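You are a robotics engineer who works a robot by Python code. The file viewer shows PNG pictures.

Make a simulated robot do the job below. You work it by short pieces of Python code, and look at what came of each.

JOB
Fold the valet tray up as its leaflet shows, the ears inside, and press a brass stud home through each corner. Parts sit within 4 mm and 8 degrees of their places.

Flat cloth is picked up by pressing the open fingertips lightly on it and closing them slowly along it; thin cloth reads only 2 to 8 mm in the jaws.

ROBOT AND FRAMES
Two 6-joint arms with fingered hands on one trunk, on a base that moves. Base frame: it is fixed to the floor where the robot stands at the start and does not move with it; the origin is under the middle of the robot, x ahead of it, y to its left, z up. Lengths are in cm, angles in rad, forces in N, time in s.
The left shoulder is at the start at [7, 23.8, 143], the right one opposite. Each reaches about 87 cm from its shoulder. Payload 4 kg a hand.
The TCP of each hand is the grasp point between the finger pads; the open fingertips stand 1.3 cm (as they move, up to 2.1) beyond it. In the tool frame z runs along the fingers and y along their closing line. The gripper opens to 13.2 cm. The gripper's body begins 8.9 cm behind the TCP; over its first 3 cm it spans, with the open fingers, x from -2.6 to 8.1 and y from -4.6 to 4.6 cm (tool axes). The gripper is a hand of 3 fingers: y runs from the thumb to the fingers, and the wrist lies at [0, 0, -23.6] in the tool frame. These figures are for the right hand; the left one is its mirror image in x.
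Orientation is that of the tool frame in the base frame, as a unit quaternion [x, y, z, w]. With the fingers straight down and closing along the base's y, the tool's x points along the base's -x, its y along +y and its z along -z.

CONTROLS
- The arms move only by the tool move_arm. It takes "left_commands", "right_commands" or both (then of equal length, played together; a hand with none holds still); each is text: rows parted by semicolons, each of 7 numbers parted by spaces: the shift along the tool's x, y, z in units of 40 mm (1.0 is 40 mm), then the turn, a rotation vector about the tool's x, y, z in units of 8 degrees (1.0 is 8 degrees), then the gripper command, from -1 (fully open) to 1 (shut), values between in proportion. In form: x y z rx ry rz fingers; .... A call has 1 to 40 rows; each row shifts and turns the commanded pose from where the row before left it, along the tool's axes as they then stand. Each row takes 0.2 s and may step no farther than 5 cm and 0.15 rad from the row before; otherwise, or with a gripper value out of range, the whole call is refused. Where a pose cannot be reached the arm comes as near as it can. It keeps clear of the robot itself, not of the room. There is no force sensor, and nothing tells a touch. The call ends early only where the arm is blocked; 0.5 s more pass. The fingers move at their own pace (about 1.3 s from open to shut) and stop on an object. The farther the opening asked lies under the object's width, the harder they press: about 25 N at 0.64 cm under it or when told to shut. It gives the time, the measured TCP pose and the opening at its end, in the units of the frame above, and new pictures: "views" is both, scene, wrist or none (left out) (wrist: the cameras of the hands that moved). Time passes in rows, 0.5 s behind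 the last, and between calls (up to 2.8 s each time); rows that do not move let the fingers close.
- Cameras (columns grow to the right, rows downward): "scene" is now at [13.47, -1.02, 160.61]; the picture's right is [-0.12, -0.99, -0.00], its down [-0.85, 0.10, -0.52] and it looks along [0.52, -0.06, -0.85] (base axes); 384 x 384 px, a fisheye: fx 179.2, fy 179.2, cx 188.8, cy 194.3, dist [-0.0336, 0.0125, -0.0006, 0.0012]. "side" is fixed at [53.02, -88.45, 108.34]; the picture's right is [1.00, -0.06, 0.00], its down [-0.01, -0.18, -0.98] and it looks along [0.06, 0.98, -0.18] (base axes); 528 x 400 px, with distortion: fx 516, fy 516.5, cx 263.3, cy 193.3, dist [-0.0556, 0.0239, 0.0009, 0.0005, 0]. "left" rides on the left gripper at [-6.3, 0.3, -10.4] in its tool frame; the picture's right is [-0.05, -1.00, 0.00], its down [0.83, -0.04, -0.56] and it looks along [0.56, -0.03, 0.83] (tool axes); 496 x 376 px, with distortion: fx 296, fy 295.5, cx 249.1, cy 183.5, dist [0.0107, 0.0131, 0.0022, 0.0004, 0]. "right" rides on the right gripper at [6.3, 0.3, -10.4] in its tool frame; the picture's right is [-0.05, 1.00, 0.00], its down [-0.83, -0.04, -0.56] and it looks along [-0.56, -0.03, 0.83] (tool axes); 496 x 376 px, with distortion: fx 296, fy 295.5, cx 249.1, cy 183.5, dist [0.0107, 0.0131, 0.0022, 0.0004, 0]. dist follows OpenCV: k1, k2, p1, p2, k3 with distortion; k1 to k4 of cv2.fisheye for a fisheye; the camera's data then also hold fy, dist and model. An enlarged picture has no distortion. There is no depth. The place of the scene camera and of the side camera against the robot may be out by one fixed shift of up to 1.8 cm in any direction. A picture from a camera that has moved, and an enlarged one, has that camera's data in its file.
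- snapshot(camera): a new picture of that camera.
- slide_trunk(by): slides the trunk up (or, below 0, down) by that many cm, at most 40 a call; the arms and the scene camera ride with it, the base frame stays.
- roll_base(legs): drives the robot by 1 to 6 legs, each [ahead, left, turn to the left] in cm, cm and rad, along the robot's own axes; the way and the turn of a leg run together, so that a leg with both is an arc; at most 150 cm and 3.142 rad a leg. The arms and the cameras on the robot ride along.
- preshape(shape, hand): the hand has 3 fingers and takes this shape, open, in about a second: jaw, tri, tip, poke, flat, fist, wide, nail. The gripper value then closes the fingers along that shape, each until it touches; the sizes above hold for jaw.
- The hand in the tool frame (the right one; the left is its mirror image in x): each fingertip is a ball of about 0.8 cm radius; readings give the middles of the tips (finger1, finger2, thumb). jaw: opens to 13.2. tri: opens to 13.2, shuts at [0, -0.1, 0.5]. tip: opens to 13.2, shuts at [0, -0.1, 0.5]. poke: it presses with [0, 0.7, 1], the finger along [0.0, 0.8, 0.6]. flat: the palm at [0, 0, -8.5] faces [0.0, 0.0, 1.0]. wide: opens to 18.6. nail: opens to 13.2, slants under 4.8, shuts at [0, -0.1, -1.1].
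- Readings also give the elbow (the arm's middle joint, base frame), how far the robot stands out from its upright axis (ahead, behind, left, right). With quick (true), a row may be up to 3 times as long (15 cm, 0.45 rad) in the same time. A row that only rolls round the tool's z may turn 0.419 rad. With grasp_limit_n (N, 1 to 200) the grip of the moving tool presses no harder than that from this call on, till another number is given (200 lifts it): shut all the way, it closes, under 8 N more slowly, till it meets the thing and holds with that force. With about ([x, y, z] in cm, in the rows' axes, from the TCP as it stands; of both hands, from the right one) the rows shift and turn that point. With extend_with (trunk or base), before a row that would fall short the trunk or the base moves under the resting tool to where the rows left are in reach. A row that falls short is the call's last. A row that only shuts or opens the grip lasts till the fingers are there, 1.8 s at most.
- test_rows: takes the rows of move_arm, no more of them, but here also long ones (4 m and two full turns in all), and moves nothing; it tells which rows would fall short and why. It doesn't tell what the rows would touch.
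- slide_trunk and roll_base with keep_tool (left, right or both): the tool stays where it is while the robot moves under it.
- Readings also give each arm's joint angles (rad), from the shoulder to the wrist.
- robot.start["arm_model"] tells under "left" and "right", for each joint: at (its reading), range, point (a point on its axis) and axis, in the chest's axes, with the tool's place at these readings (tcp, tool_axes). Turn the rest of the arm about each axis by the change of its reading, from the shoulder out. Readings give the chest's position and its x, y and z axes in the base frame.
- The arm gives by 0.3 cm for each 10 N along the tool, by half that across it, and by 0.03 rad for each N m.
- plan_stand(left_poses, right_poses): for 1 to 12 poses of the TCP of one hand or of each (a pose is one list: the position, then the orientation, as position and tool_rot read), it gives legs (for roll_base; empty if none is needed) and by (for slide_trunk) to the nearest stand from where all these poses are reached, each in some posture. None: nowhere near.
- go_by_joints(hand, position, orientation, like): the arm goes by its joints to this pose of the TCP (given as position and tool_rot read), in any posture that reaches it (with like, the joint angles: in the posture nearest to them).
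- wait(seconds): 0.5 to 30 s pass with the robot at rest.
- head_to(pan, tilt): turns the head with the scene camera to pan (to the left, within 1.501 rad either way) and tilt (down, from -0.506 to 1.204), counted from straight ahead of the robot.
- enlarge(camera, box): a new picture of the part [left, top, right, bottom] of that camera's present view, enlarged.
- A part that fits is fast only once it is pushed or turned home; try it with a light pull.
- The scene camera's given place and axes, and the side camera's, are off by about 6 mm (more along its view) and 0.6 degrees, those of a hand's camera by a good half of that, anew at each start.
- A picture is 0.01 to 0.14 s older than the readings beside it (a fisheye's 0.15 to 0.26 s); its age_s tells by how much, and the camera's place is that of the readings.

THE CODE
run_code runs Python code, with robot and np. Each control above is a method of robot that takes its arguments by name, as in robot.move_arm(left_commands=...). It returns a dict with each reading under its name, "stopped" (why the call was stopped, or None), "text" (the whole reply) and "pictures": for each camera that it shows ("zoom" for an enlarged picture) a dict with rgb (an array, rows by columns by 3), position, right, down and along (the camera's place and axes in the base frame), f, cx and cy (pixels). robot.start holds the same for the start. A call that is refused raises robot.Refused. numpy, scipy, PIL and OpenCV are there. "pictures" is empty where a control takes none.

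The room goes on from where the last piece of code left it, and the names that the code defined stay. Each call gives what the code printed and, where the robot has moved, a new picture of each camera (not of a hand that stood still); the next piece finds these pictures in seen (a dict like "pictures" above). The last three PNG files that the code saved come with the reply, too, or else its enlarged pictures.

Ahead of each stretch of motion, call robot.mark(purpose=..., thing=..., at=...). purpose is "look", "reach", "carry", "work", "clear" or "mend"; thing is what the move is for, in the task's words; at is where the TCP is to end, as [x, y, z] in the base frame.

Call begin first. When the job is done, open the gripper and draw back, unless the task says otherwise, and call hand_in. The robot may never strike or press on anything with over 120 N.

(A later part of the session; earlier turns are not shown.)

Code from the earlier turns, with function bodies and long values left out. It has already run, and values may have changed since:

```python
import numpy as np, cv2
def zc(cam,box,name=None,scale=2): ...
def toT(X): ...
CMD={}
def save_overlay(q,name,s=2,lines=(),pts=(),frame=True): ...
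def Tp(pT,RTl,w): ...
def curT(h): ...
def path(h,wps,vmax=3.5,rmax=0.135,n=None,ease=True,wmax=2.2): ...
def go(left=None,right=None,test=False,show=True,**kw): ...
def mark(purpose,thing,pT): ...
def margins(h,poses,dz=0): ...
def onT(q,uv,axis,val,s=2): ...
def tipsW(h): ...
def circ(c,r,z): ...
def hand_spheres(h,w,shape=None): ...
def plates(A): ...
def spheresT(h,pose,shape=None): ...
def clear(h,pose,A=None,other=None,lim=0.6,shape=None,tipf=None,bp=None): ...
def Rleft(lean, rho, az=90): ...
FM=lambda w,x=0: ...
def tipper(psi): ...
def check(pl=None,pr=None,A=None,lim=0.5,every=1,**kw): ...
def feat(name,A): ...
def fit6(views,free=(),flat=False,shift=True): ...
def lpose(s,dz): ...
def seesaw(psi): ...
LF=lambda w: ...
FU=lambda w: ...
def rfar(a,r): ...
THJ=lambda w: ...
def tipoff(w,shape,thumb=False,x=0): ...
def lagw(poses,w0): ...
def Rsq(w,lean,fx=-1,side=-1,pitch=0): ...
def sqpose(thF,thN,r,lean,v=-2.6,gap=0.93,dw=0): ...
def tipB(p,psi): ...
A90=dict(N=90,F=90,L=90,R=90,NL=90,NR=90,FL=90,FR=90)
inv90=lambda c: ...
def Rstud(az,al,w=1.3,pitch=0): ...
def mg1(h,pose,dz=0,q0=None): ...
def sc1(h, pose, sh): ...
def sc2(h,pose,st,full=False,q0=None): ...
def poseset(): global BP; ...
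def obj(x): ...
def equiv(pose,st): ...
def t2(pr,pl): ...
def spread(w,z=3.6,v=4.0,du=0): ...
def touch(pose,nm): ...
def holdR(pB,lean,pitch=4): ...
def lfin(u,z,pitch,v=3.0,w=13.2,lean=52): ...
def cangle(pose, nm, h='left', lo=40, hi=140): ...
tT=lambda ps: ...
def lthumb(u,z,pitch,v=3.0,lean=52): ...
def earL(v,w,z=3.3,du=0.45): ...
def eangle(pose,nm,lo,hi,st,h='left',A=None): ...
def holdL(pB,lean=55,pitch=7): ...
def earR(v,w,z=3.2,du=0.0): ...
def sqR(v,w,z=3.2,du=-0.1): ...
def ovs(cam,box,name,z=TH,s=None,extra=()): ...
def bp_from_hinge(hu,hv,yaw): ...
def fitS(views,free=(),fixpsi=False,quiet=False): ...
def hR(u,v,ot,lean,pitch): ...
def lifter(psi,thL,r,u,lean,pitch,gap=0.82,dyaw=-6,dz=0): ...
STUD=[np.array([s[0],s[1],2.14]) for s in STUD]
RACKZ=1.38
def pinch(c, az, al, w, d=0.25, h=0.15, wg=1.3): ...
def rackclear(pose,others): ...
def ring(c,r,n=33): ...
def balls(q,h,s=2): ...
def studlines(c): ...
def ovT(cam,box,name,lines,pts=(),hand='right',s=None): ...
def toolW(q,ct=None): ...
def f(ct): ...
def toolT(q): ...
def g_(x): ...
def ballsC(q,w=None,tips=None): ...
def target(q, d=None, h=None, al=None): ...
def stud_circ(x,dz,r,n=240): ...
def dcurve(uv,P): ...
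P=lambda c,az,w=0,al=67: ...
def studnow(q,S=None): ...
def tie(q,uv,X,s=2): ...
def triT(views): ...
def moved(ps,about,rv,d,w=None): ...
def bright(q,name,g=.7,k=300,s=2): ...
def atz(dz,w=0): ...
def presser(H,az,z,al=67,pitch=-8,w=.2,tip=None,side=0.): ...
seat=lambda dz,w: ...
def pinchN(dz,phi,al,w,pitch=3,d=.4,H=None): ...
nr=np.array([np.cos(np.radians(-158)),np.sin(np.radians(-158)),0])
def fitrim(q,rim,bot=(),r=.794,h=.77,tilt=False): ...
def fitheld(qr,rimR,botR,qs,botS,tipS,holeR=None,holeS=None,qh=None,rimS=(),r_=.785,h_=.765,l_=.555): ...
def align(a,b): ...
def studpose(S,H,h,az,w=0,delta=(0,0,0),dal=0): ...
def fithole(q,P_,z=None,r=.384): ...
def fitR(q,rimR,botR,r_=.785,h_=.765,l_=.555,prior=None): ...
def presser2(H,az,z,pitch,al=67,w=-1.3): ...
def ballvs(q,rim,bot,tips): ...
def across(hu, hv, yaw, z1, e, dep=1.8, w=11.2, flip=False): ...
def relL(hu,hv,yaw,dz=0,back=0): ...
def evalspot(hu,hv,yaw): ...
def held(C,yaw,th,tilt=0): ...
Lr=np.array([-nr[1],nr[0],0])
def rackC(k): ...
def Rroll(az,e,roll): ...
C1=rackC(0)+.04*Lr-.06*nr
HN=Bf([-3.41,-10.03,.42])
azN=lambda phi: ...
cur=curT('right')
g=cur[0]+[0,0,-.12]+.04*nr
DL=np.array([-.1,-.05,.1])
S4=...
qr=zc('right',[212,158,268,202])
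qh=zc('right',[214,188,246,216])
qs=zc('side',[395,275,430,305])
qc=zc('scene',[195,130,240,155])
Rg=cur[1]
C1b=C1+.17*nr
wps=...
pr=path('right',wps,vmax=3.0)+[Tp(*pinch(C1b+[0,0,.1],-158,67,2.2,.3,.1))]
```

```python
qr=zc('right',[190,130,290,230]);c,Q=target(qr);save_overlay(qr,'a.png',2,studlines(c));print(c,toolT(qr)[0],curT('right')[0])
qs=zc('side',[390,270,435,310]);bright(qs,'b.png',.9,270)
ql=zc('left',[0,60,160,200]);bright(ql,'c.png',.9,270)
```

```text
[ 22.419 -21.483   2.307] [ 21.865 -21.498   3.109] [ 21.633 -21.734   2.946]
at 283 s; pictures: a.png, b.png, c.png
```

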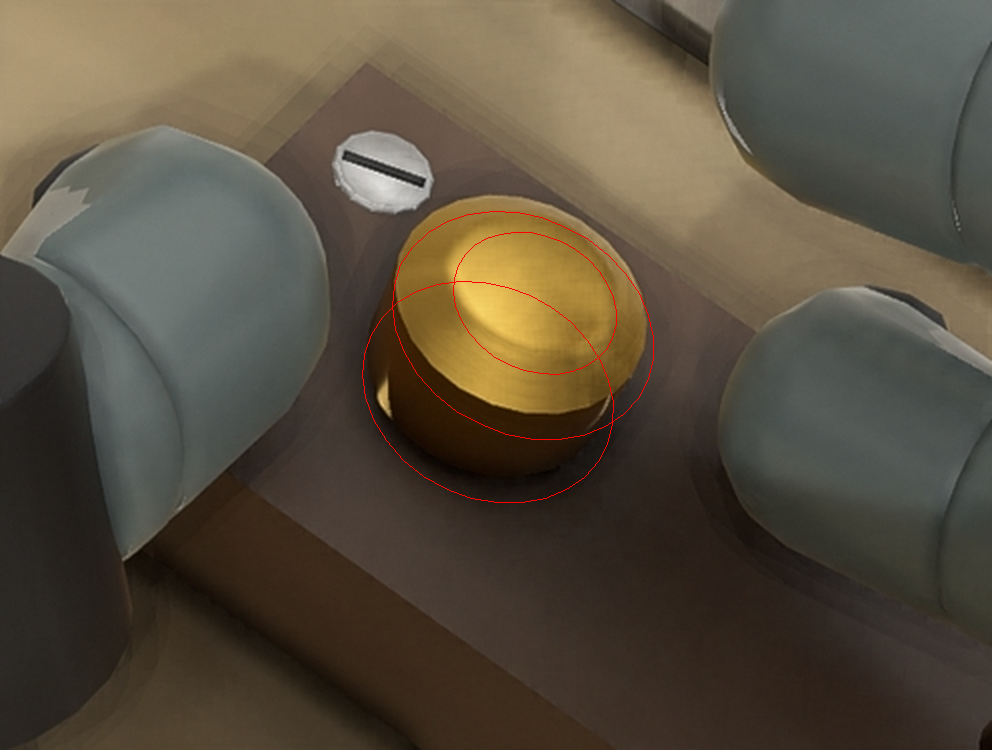

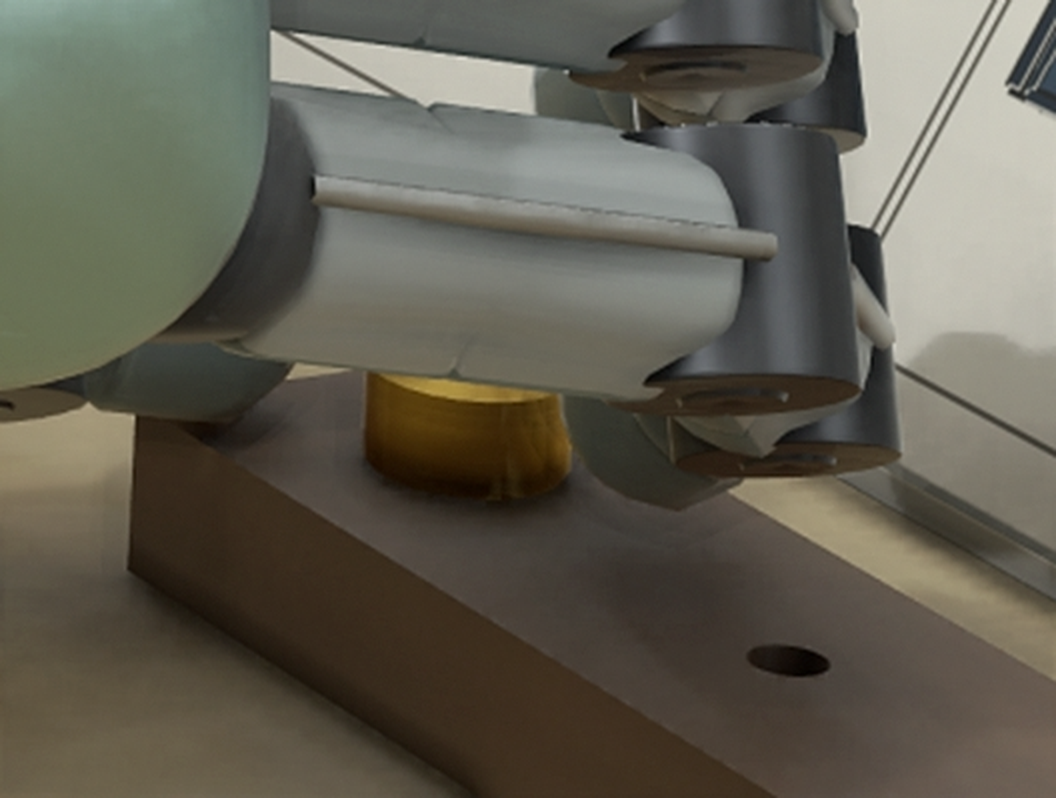

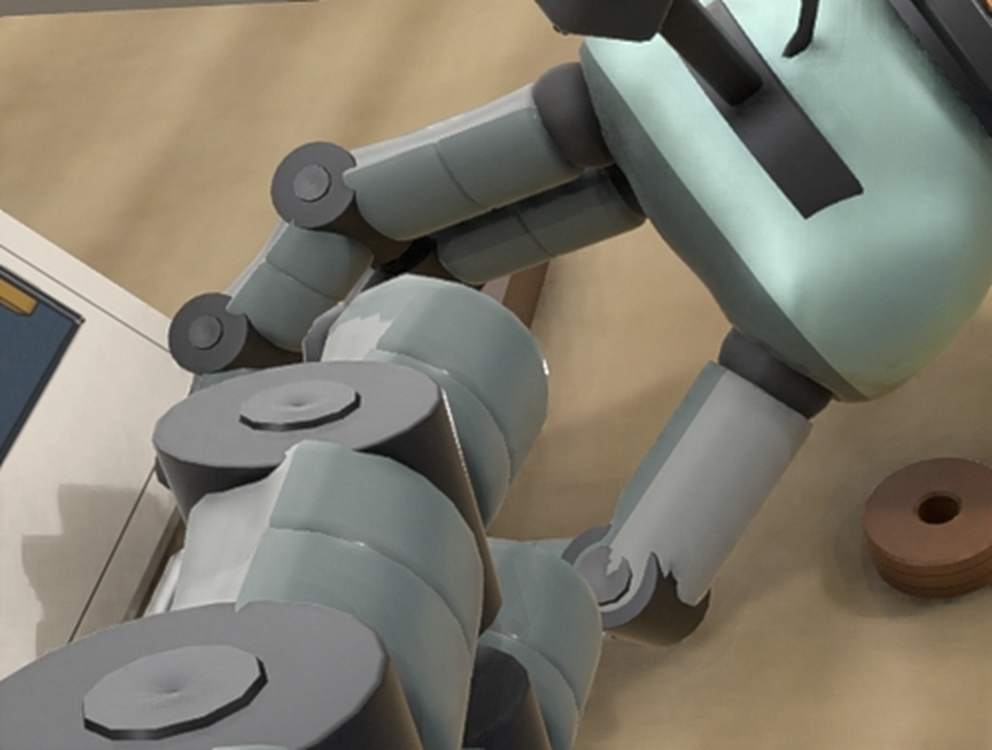

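```python
cur=curT('right');g=cur[0]-.15*nr+[0,0,-.09]-.03*Lr
mark('mend','last brass stud: pinch it again',g)
r=go(right=[Tp(g,cur[1],2.2),Tp(g,cur[1],0)],grasp_limit_n=7)
```

```text
right T [ 21.871 -21.664   2.94 ] err [ 0.11  -0.015  0.084] rot err deg [ 0.243 -0.3    0.023] w 0.53 tips [[1.23, 0.51, 0.37], [-1.19, 1.35, 0.52], [0.07, -1.16, 0.33]] q [0.354, 0.178, 0.0, 0.981, 1.274, -0.415, -0.042]
t 284.1 chest [2.3, -17.61, 128.76] base [2.49, -17.82, 0.388]
at 284 s; pictures: scene, right, side
```

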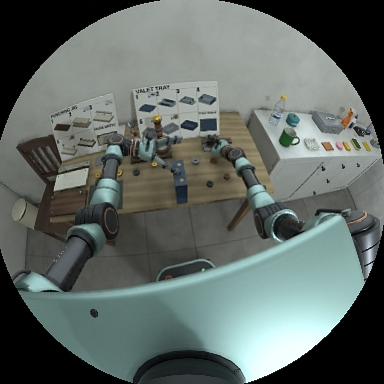

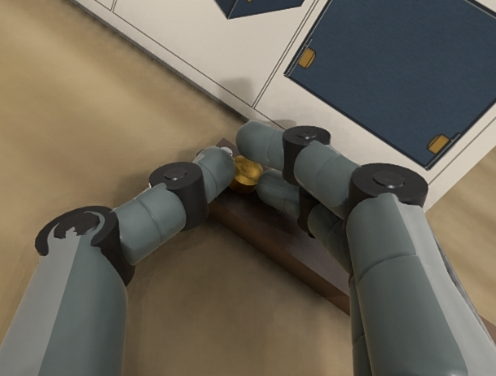

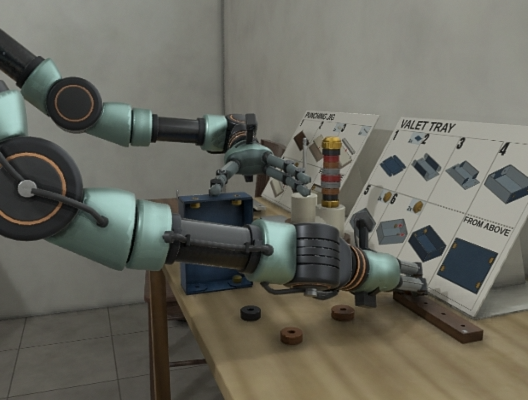

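```python
qr=zc('right',[190,130,290,230],'a.png')
qs=zc('side',[390,270,435,310]);bright(qs,'b.png',.9,270)
```

```text
at 284 s; pictures: a.png, b.png
```

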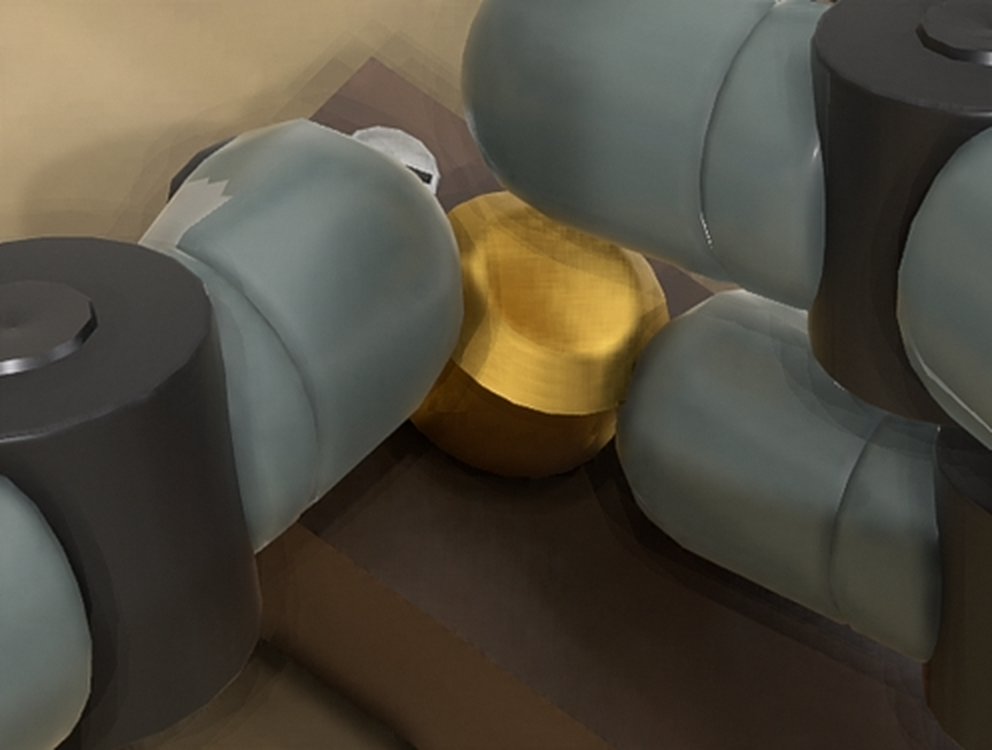

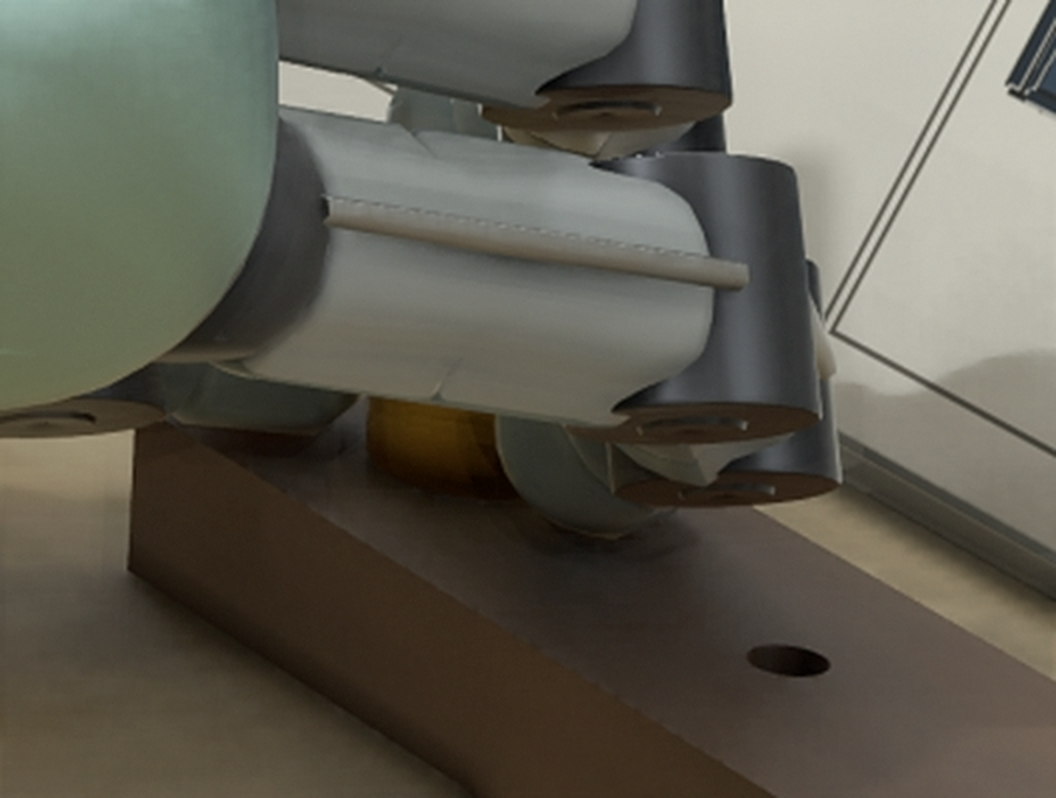

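```python
mark('carry','last brass stud out of the rack',g+[0,0,2.2])
r=go(right=[Tp(g+[0,0,d],cur[1],0) for d in (.15,.4,.8,1.5,2.2)])
qr=zc('right',[212,156,268,200]);bright(qr,'a.png',.9,270)
```

```text
right T [ 21.932 -21.673   5.09 ] err [ 0.171 -0.023  0.034] rot err deg [ 0.261 -0.112  0.128] w 0.0 tips [[1.26, 0.51, 0.49], [-1.22, 0.44, 0.62], [0.0, -0.61, 0.39]] q [0.33, 0.188, 0.0, 1.086, 1.122, -0.449, 0.14]
t 285.6 chest [2.32, -17.62, 128.76] base [2.49, -17.82, 0.388]
at 286 s; pictures: scene, right, side, a.png
```

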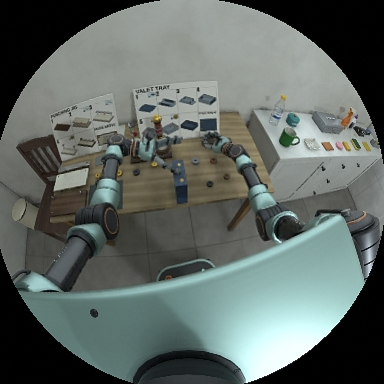

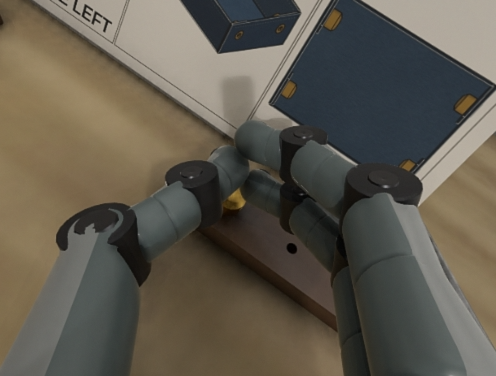

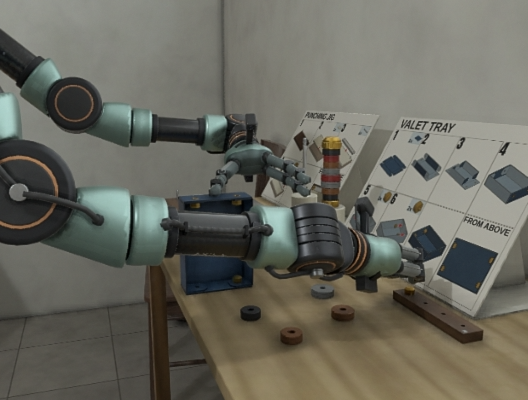

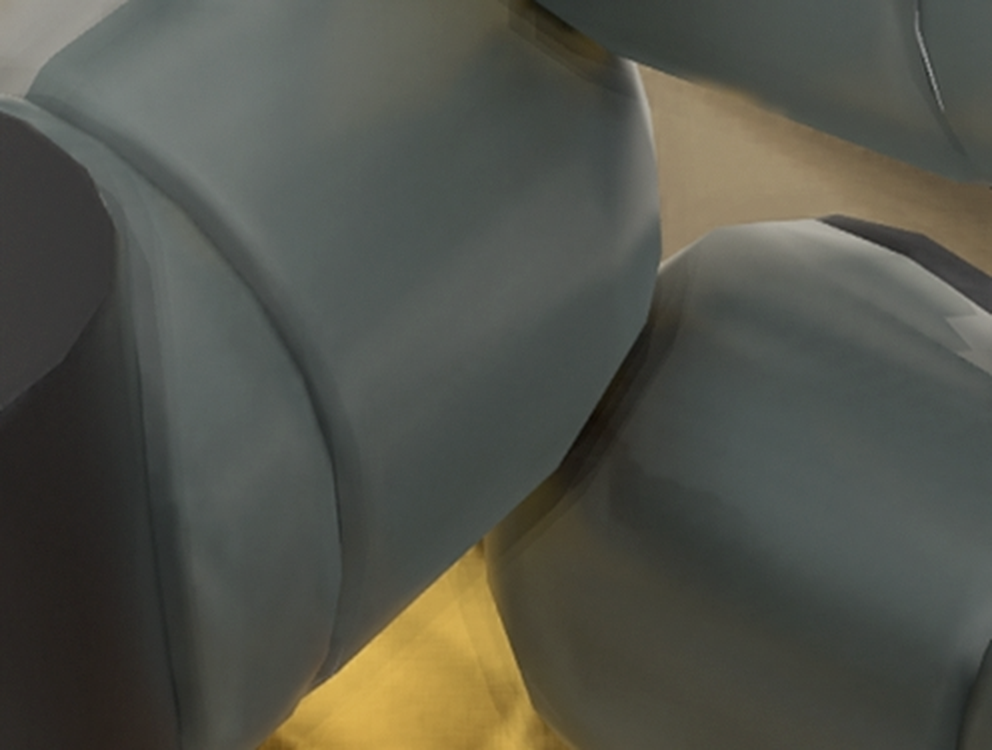

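```python
qs=zc('side',[395,275,430,305]);bright(qs,'a.png',.9,270)
qr=zc('right',[190,150,310,270]);bright(qr,'b.png',.9,270)
qc=zc('scene',[198,135,222,152]);bright(qc,'c.png',.9,270,2)
```

```text
at 286 s; pictures: a.png, b.png, c.png
```

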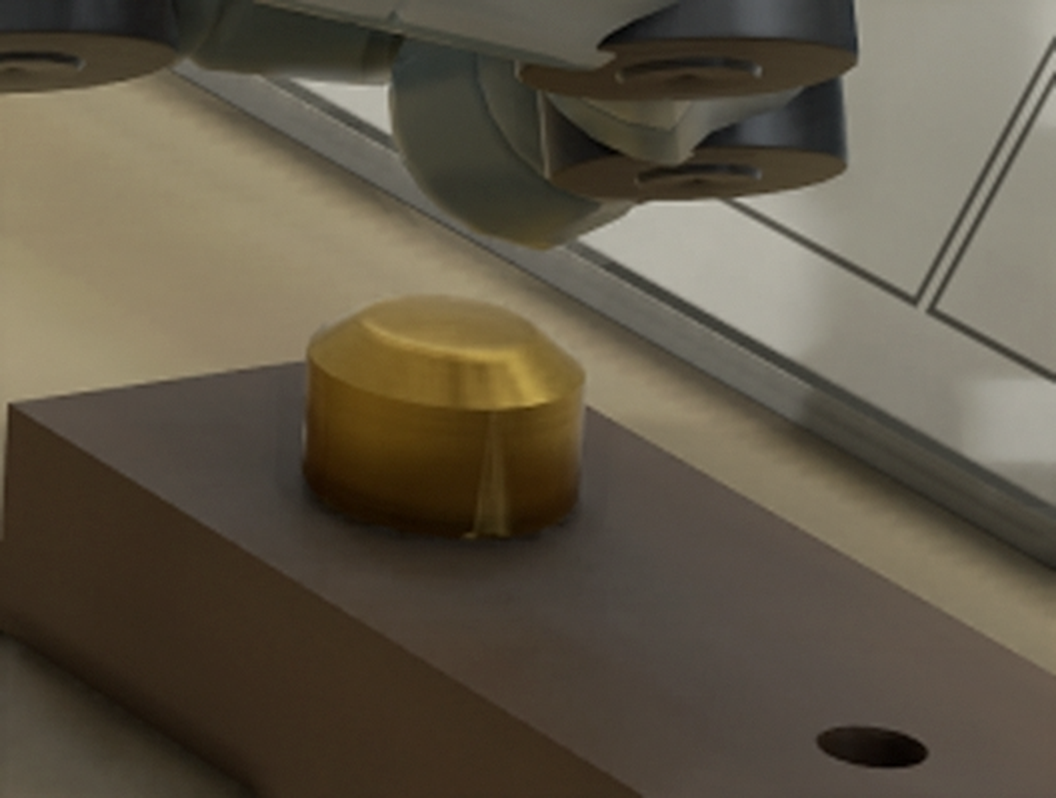

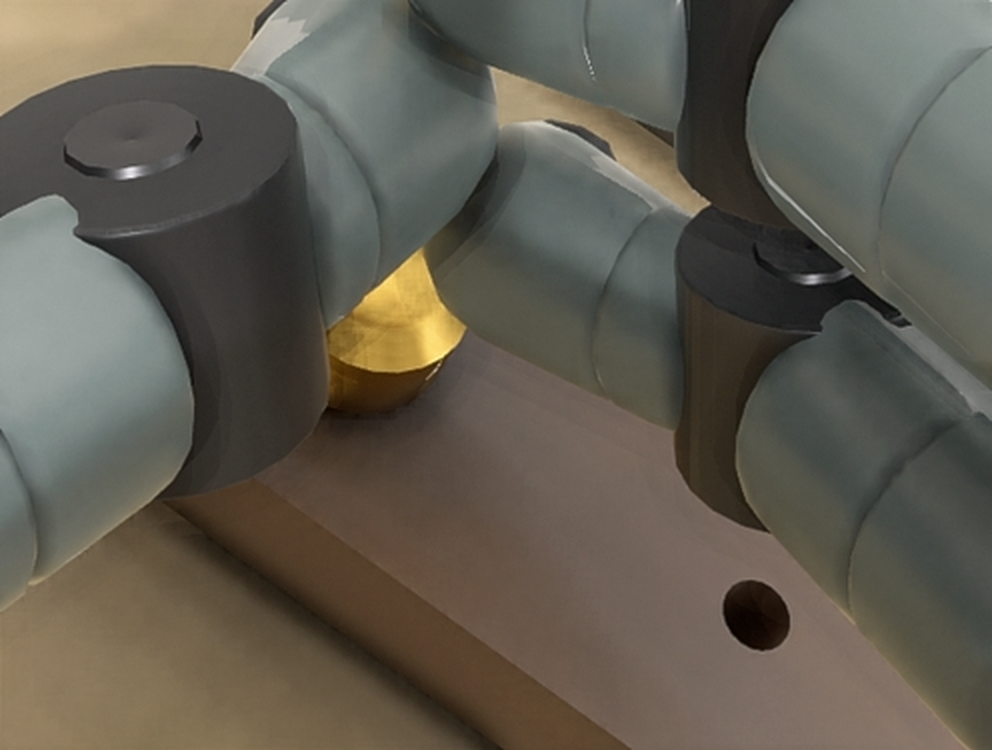

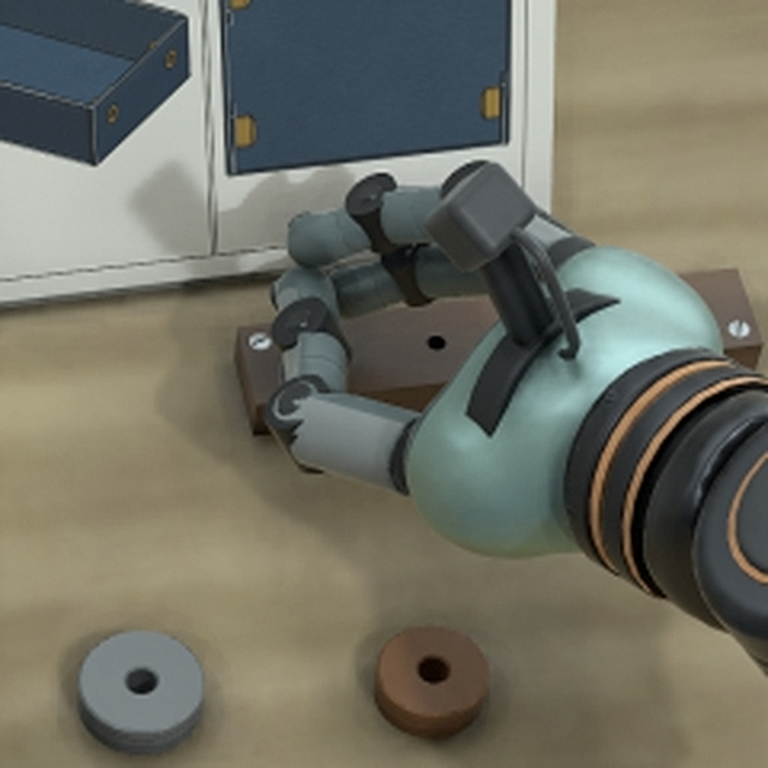

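```python
tipsC=np.array([[-1.2,1.3,.52],[0,-1.2,.38]])
print('failed, command',tipsC@Rg.T+g)
mid=(tipsC@Rg.T+g).mean(0)
for pitch in (0,2,3,4):
    R,_=Rstud(-158,67,1.3,pitch);p=mid-R@tipsC.mean(0)
    print(pitch,(tipsC@R.T+p)[:,2],'open 1.5',(np.array([[-1.2,1.55,.5],[0,-1.65,.4]])@R.T+p)[:,2],rackclear(Tp(p,R,1.5),[0]),rackclear(Tp(p,R,.85),[0]))
print(STUD[0],RACKZ,mid)
```

```text
failed, command [[ 22.6   -23.097   2.08 ]
 [ 21.505 -20.554   2.291]]
0 [2.08  2.291] open 1.5 [2.175 2.127] {'rack': (-0.12, 'th tip'), 's0': (-0.13, 'f- tip')} {'rack': (-0.11, 'f- tip'), 's0': (-0.4, 'f- tip')}
2 [2.129 2.243] open 1.5 [2.231 2.064] {'rack': (-0.18, 'th tip'), 's0': (-0.13, 'f- tip')} {'rack': (-0.11, 'th nail'), 's0': (-0.4, 'f- tip')}
3 [2.153 2.218] open 1.5 [2.259 2.033] {'rack': (-0.21, 'th tip'), 's0': (-0.12, 'f- tip')} {'rack': (-0.11, 'th nail'), 's0': (-0.4, 'f- tip')}
4 [2.177 2.194] open 1.5 [2.287 2.002] {'rack': (-0.25, 'th tip'), 's0': (-0.12, 'f- tip')} {'rack': (-0.11, 'th tip'), 's0': (-0.4, 'f- tip')}
[ 22.534 -21.829   2.14 ] 1.38 [ 22.053 -21.826   2.186]
at 286 s; pictures: none, as the robot has not moved
```

```python
R35,_=Rstud(-158,67,1.3,3.5);mid2=mid-.08*nr
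def atm(z,w,back=0): return Tp(np.array([mid2[0],mid2[1],z])+back*nr-R35@tipsC.mean(0),R35,w)
pr=[atm(4.2,1.7,.1),atm(3.7,1.7,.1),atm(3.0,1.7,.1),atm(2.55,1.7),atm(2.3,1.7)]
for ps in pr: print(rackclear(ps,[0]))
print(margins('right',pr))
mark('mend','last brass stud: a lower, level pinch',tT(pr[-1])[0])
r=go(right=[(CMD['right'][0],CMD['right'][1],1.7)]+pr)
```

```text
{'rack': (1.7, 'th nail')}
{'rack': (1.21, 'th nail')}
{'rack': (0.53, 'th nail'), 's0': (0.44, 'f- tip')}
{'rack': (0.08, 'th nail'), 's0': (0.11, 'f- tip')}
{'rack': (-0.16, 'th tip'), 's0': (-0.02, 'f- tip')}
{'err': np.float64(0.0), 'j2': np.float64(0.334), 'lim': [1.49, 0.57, 0.94, 1.63, 1.59, 2.9], 'step': np.float64(0.06), 'qend': [0.36, 0.17, 0.97, 1.23, -0.39, -0.07]}
right T [ 21.969 -21.653   3.25 ] err [ 0.149 -0.071  0.298] rot err deg [ 0.391 -0.374  0.078] w 1.65 tips [[1.17, 1.7, 0.58], [-1.19, 1.7, 0.54], [-0.01, -1.71, 0.34]] q [0.349, 0.168, 0.0, 0.997, 1.223, -0.391, -0.052]
t 287.8 chest [2.28, -17.6, 128.76] base [2.49, -17.82, 0.388]
at 288 s; pictures: scene, right, side
```

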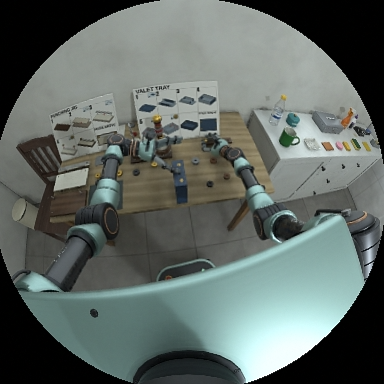

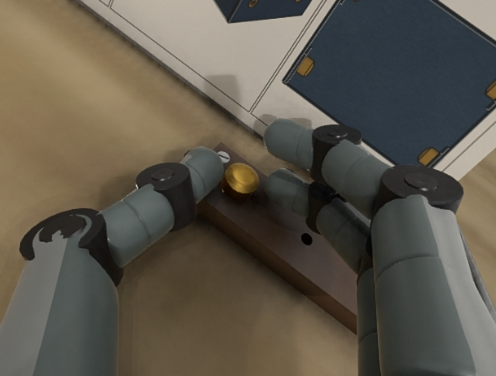

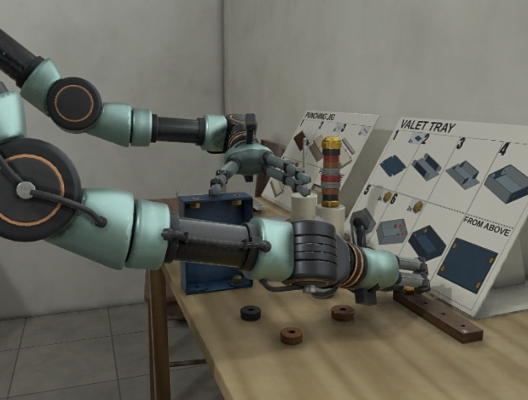

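```python
qr=zc('right',[190,130,290,230],'a.png')
qs=zc('side',[390,270,435,310]);bright(qs,'b.png',.9,270)
print(toT(tipsW('right')))
```

```text
[[ 23.472 -22.181   4.684]
 [ 23.04  -23.438   2.734]
 [ 21.452 -20.206   2.427]]
at 288 s; pictures: a.png, b.png
```

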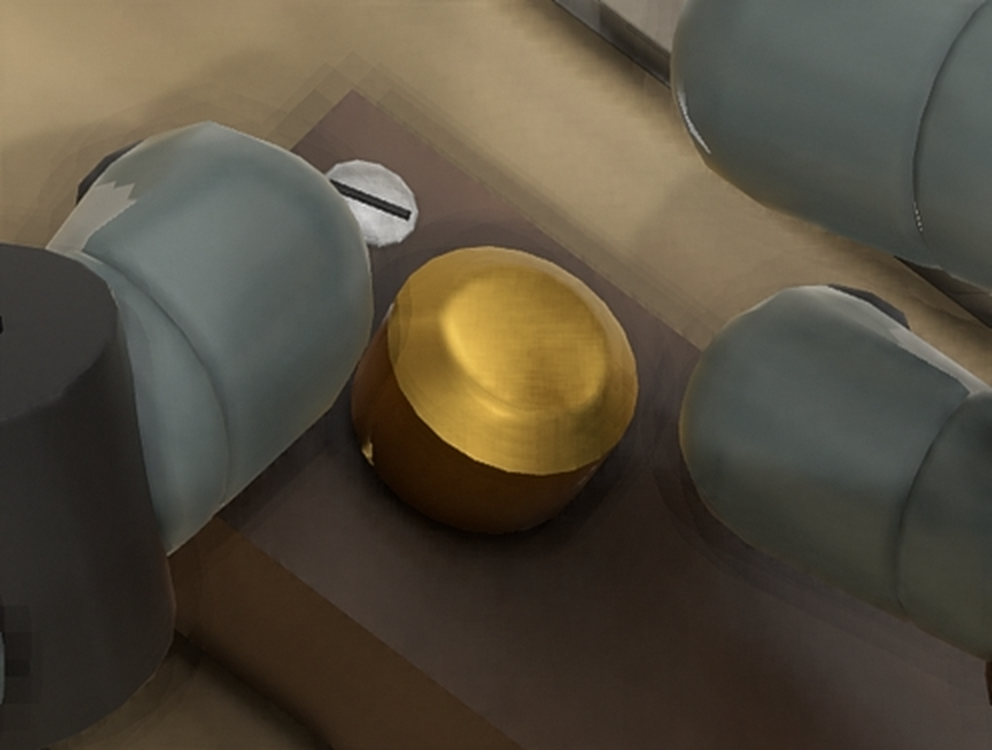

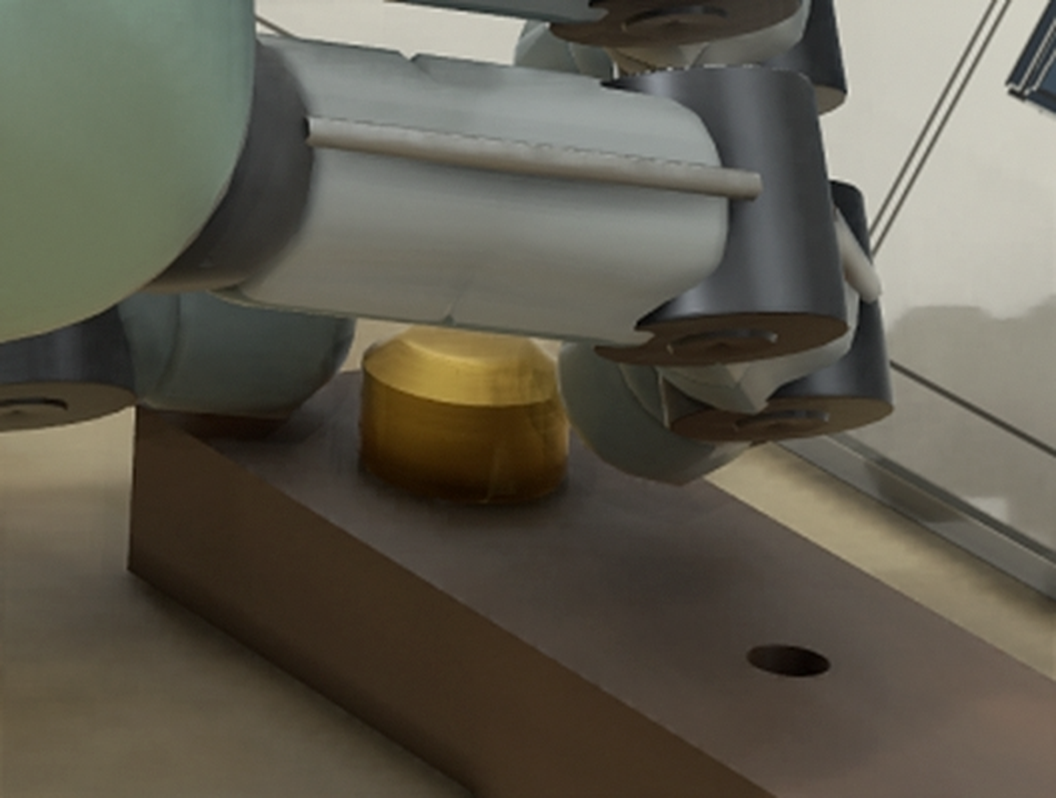

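```python
Rm3,_=Rstud(-158,67,1.3,-3.3);mid3=mid2+.04*nr-.04*Lr
def atm(z,w,R=Rm3): return Tp(np.array([mid3[0],mid3[1],z])-R@tipsC.mean(0),R,w)
mark('mend','last brass stud: a lower pinch',tT(atm(2.0,0))[0])
r=go(right=[atm(2.38,1.7,Rstud(-158,67,1.3,0)[0]),atm(2.26,1.7),atm(2.26,0)],grasp_limit_n=3.5,show=False)
r=go(right=[atm(2.12,0),atm(2.0,0)],show=False)
r=go(right=[atm(2.0,0)],grasp_limit_n=7)
```

```text
right T [ 21.87  -21.601   2.96 ] err [0.073 0.033 0.275] rot err deg [ 0.018 -0.27  -0.028] w 0.43 tips [[1.21, 0.31, 0.39], [-1.19, 1.26, 0.62], [0.07, -1.09, 0.44]] q [0.37, 0.183, 0.0, 0.956, 1.312, -0.438, -0.026]
t 291.0 chest [2.25, -17.74, 128.72] base [2.49, -17.83, 0.388]
at 291 s; pictures: scene, right, side
```

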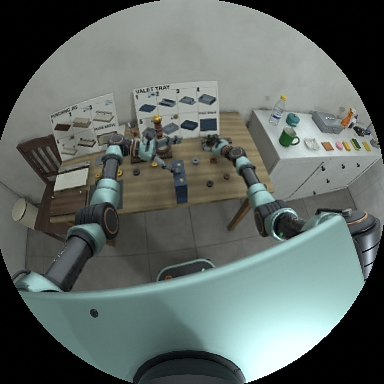

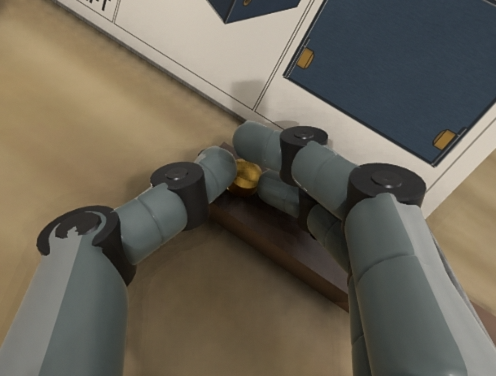

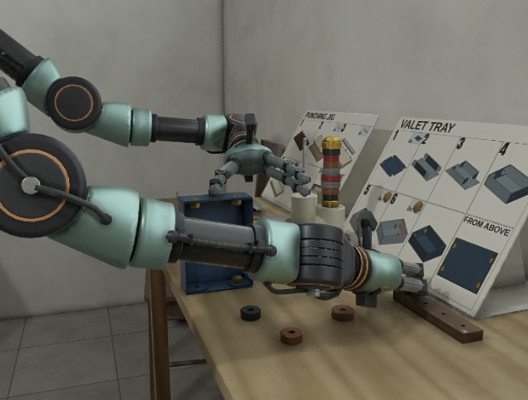

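```python
qr=zc('right',[190,130,290,230],'a.png')
qs=zc('side',[390,270,435,310]);bright(qs,'b.png',.9,270)
print(toT(tipsW('right')))
```

```text
[[ 22.605 -21.183   3.959]
 [ 22.763 -22.931   2.052]
 [ 21.725 -20.515   2.53 ]]
at 291 s; pictures: a.png, b.png
```

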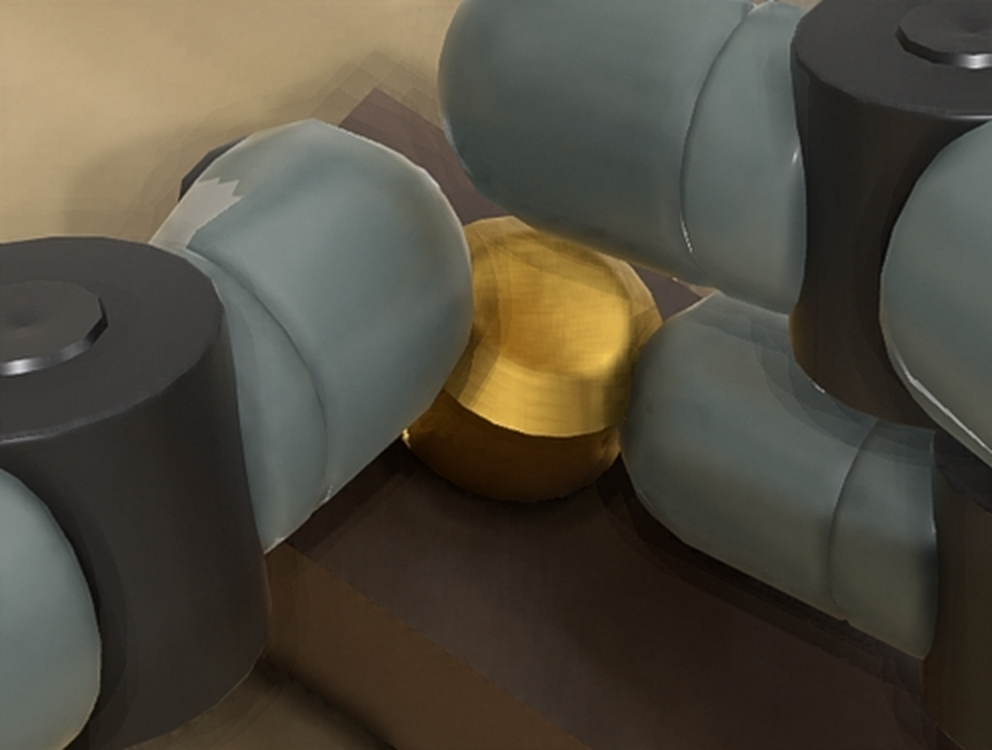

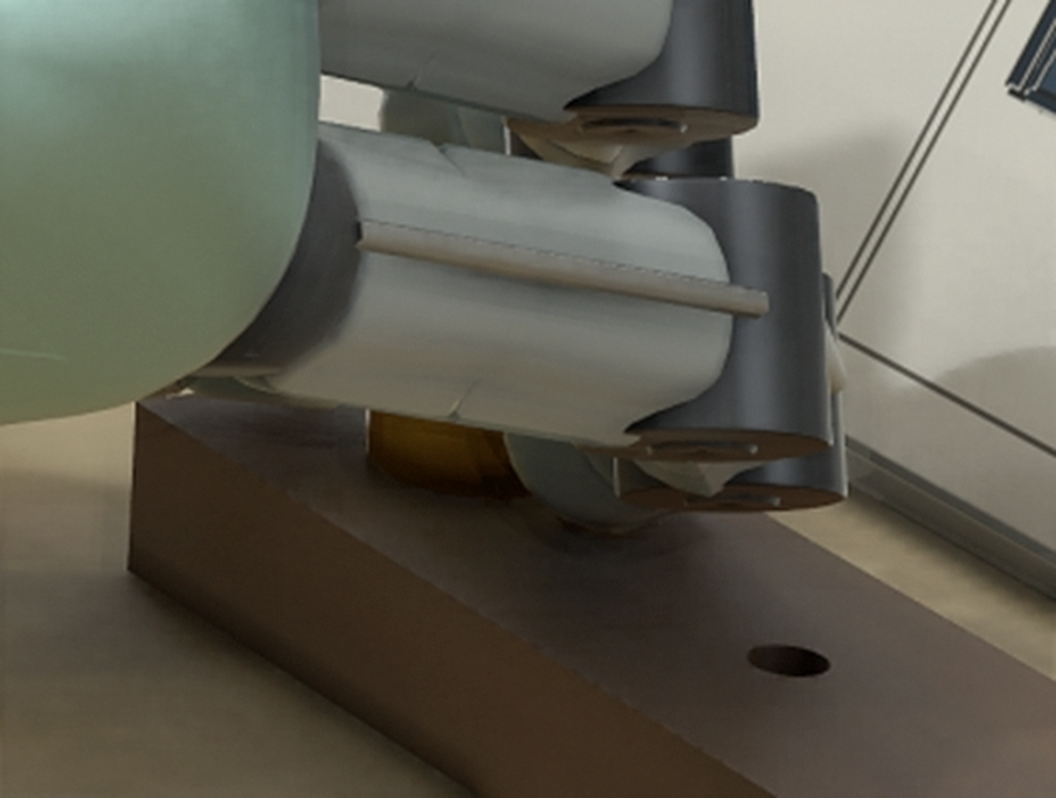

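```python
R05,_=Rstud(-158,67,1.3,.4);mid3=mid3+.17*Lr
mark('mend','last brass stud: level pinch',tT(atm(2.14,0,R05))[0])
r=go(right=[atm(2.15,1.5),atm(2.25,1.5,R05),atm(2.17,1.5,R05),atm(2.15,0,R05)],grasp_limit_n=7)
```

```text
right T [ 21.943 -21.771   2.87 ] err [ 0.098 -0.02   0.052] rot err deg [ 0.458 -0.162  0.044] w 0.68 tips [[1.18, 0.27, 0.23], [-1.19, 1.26, 0.62], [0.06, -1.19, 0.3]] q [0.36, 0.176, 0.0, 0.974, 1.271, -0.414, -0.044]
t 292.8 chest [2.4, -17.77, 128.79] base [2.49, -17.82, 0.388]
at 293 s; pictures: scene, right, side
```

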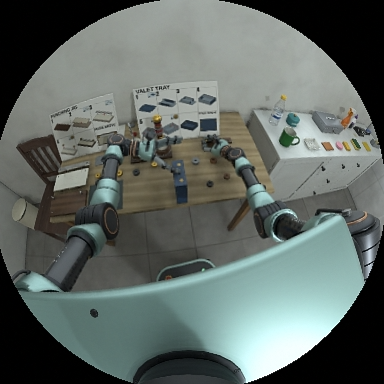

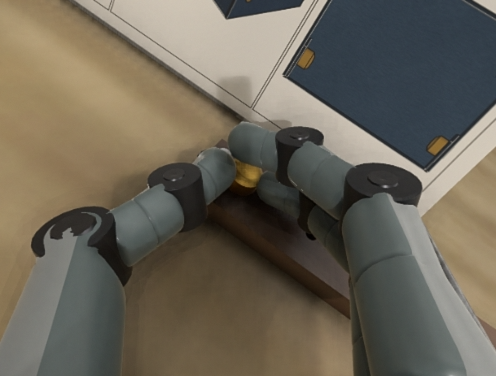

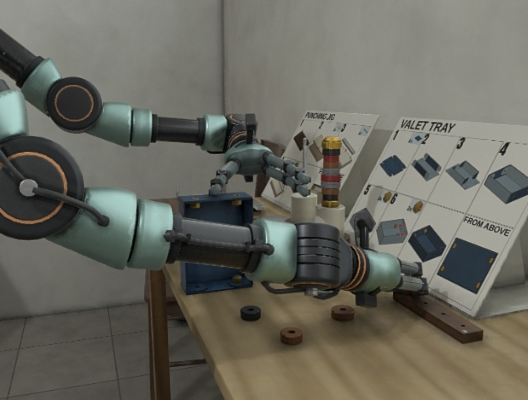

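```python
qr=zc('right',[190,130,290,230],'a.png')
qs=zc('side',[390,270,435,310]);bright(qs,'b.png',.9,270)
print(toT(tipsW('right')))
```

```text
[[ 22.493 -21.337   3.884]
 [ 22.855 -23.145   2.053]
 [ 21.637 -20.681   2.391]]
at 293 s; pictures: a.png, b.png
```

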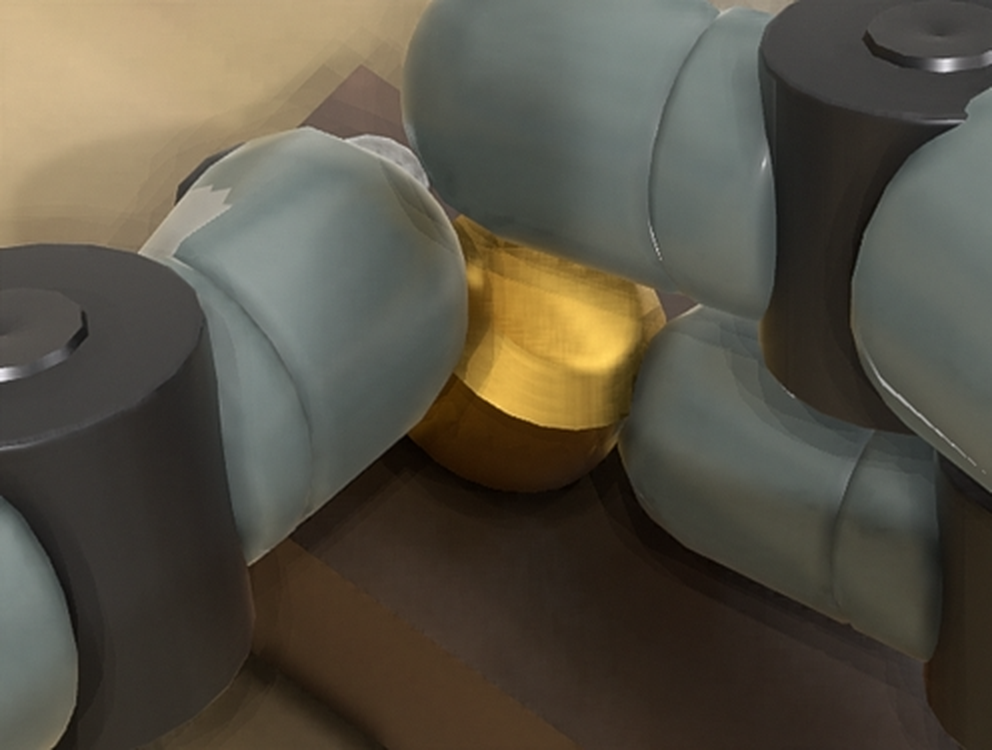

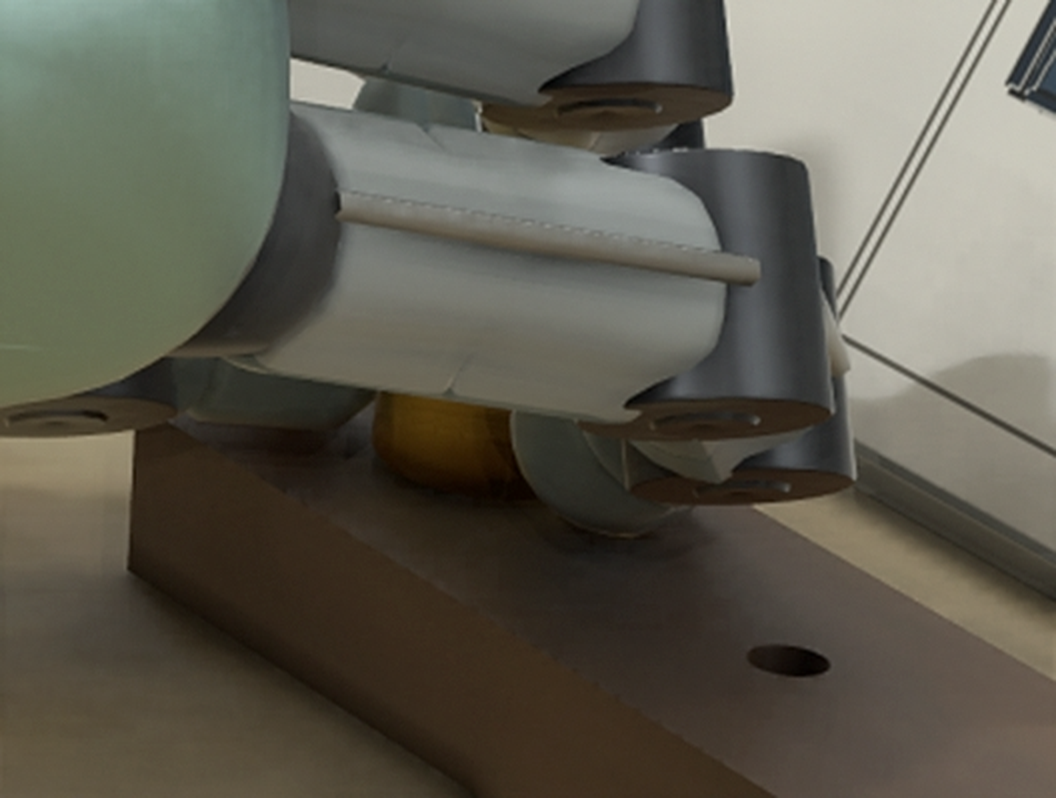

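```python
cur=curT('right');g=cur[0]
mark('carry','last brass stud out of the rack',g+[0,0,2.2])
r=go(right=[Tp(g+[0,0,d]+.04*Lr,cur[1],0) for d in (.4,1.1,1.9,2.2)])
qr=zc('right',[212,156,268,200]);bright(qr,'a.png',.9,270)
qs=zc('side',[395,270,430,300]);bright(qs,'b.png',.9,270)
```

```text
right T [ 22.03  -21.861   4.98 ] err [ 0.17  -0.073 -0.038] rot err deg [ 0.446 -0.006  0.004] w 0.52 tips [[1.24, 0.38, 0.4], [-1.25, 1.18, 0.57], [-0.01, -1.29, 0.44]] q [0.335, 0.188, 0.0, 1.08, 1.114, -0.447, 0.143]
t 294.5 chest [2.45, -17.77, 128.79] base [2.49, -17.82, 0.388]
at 295 s; pictures: scene, right, side, a.png, b.png
```

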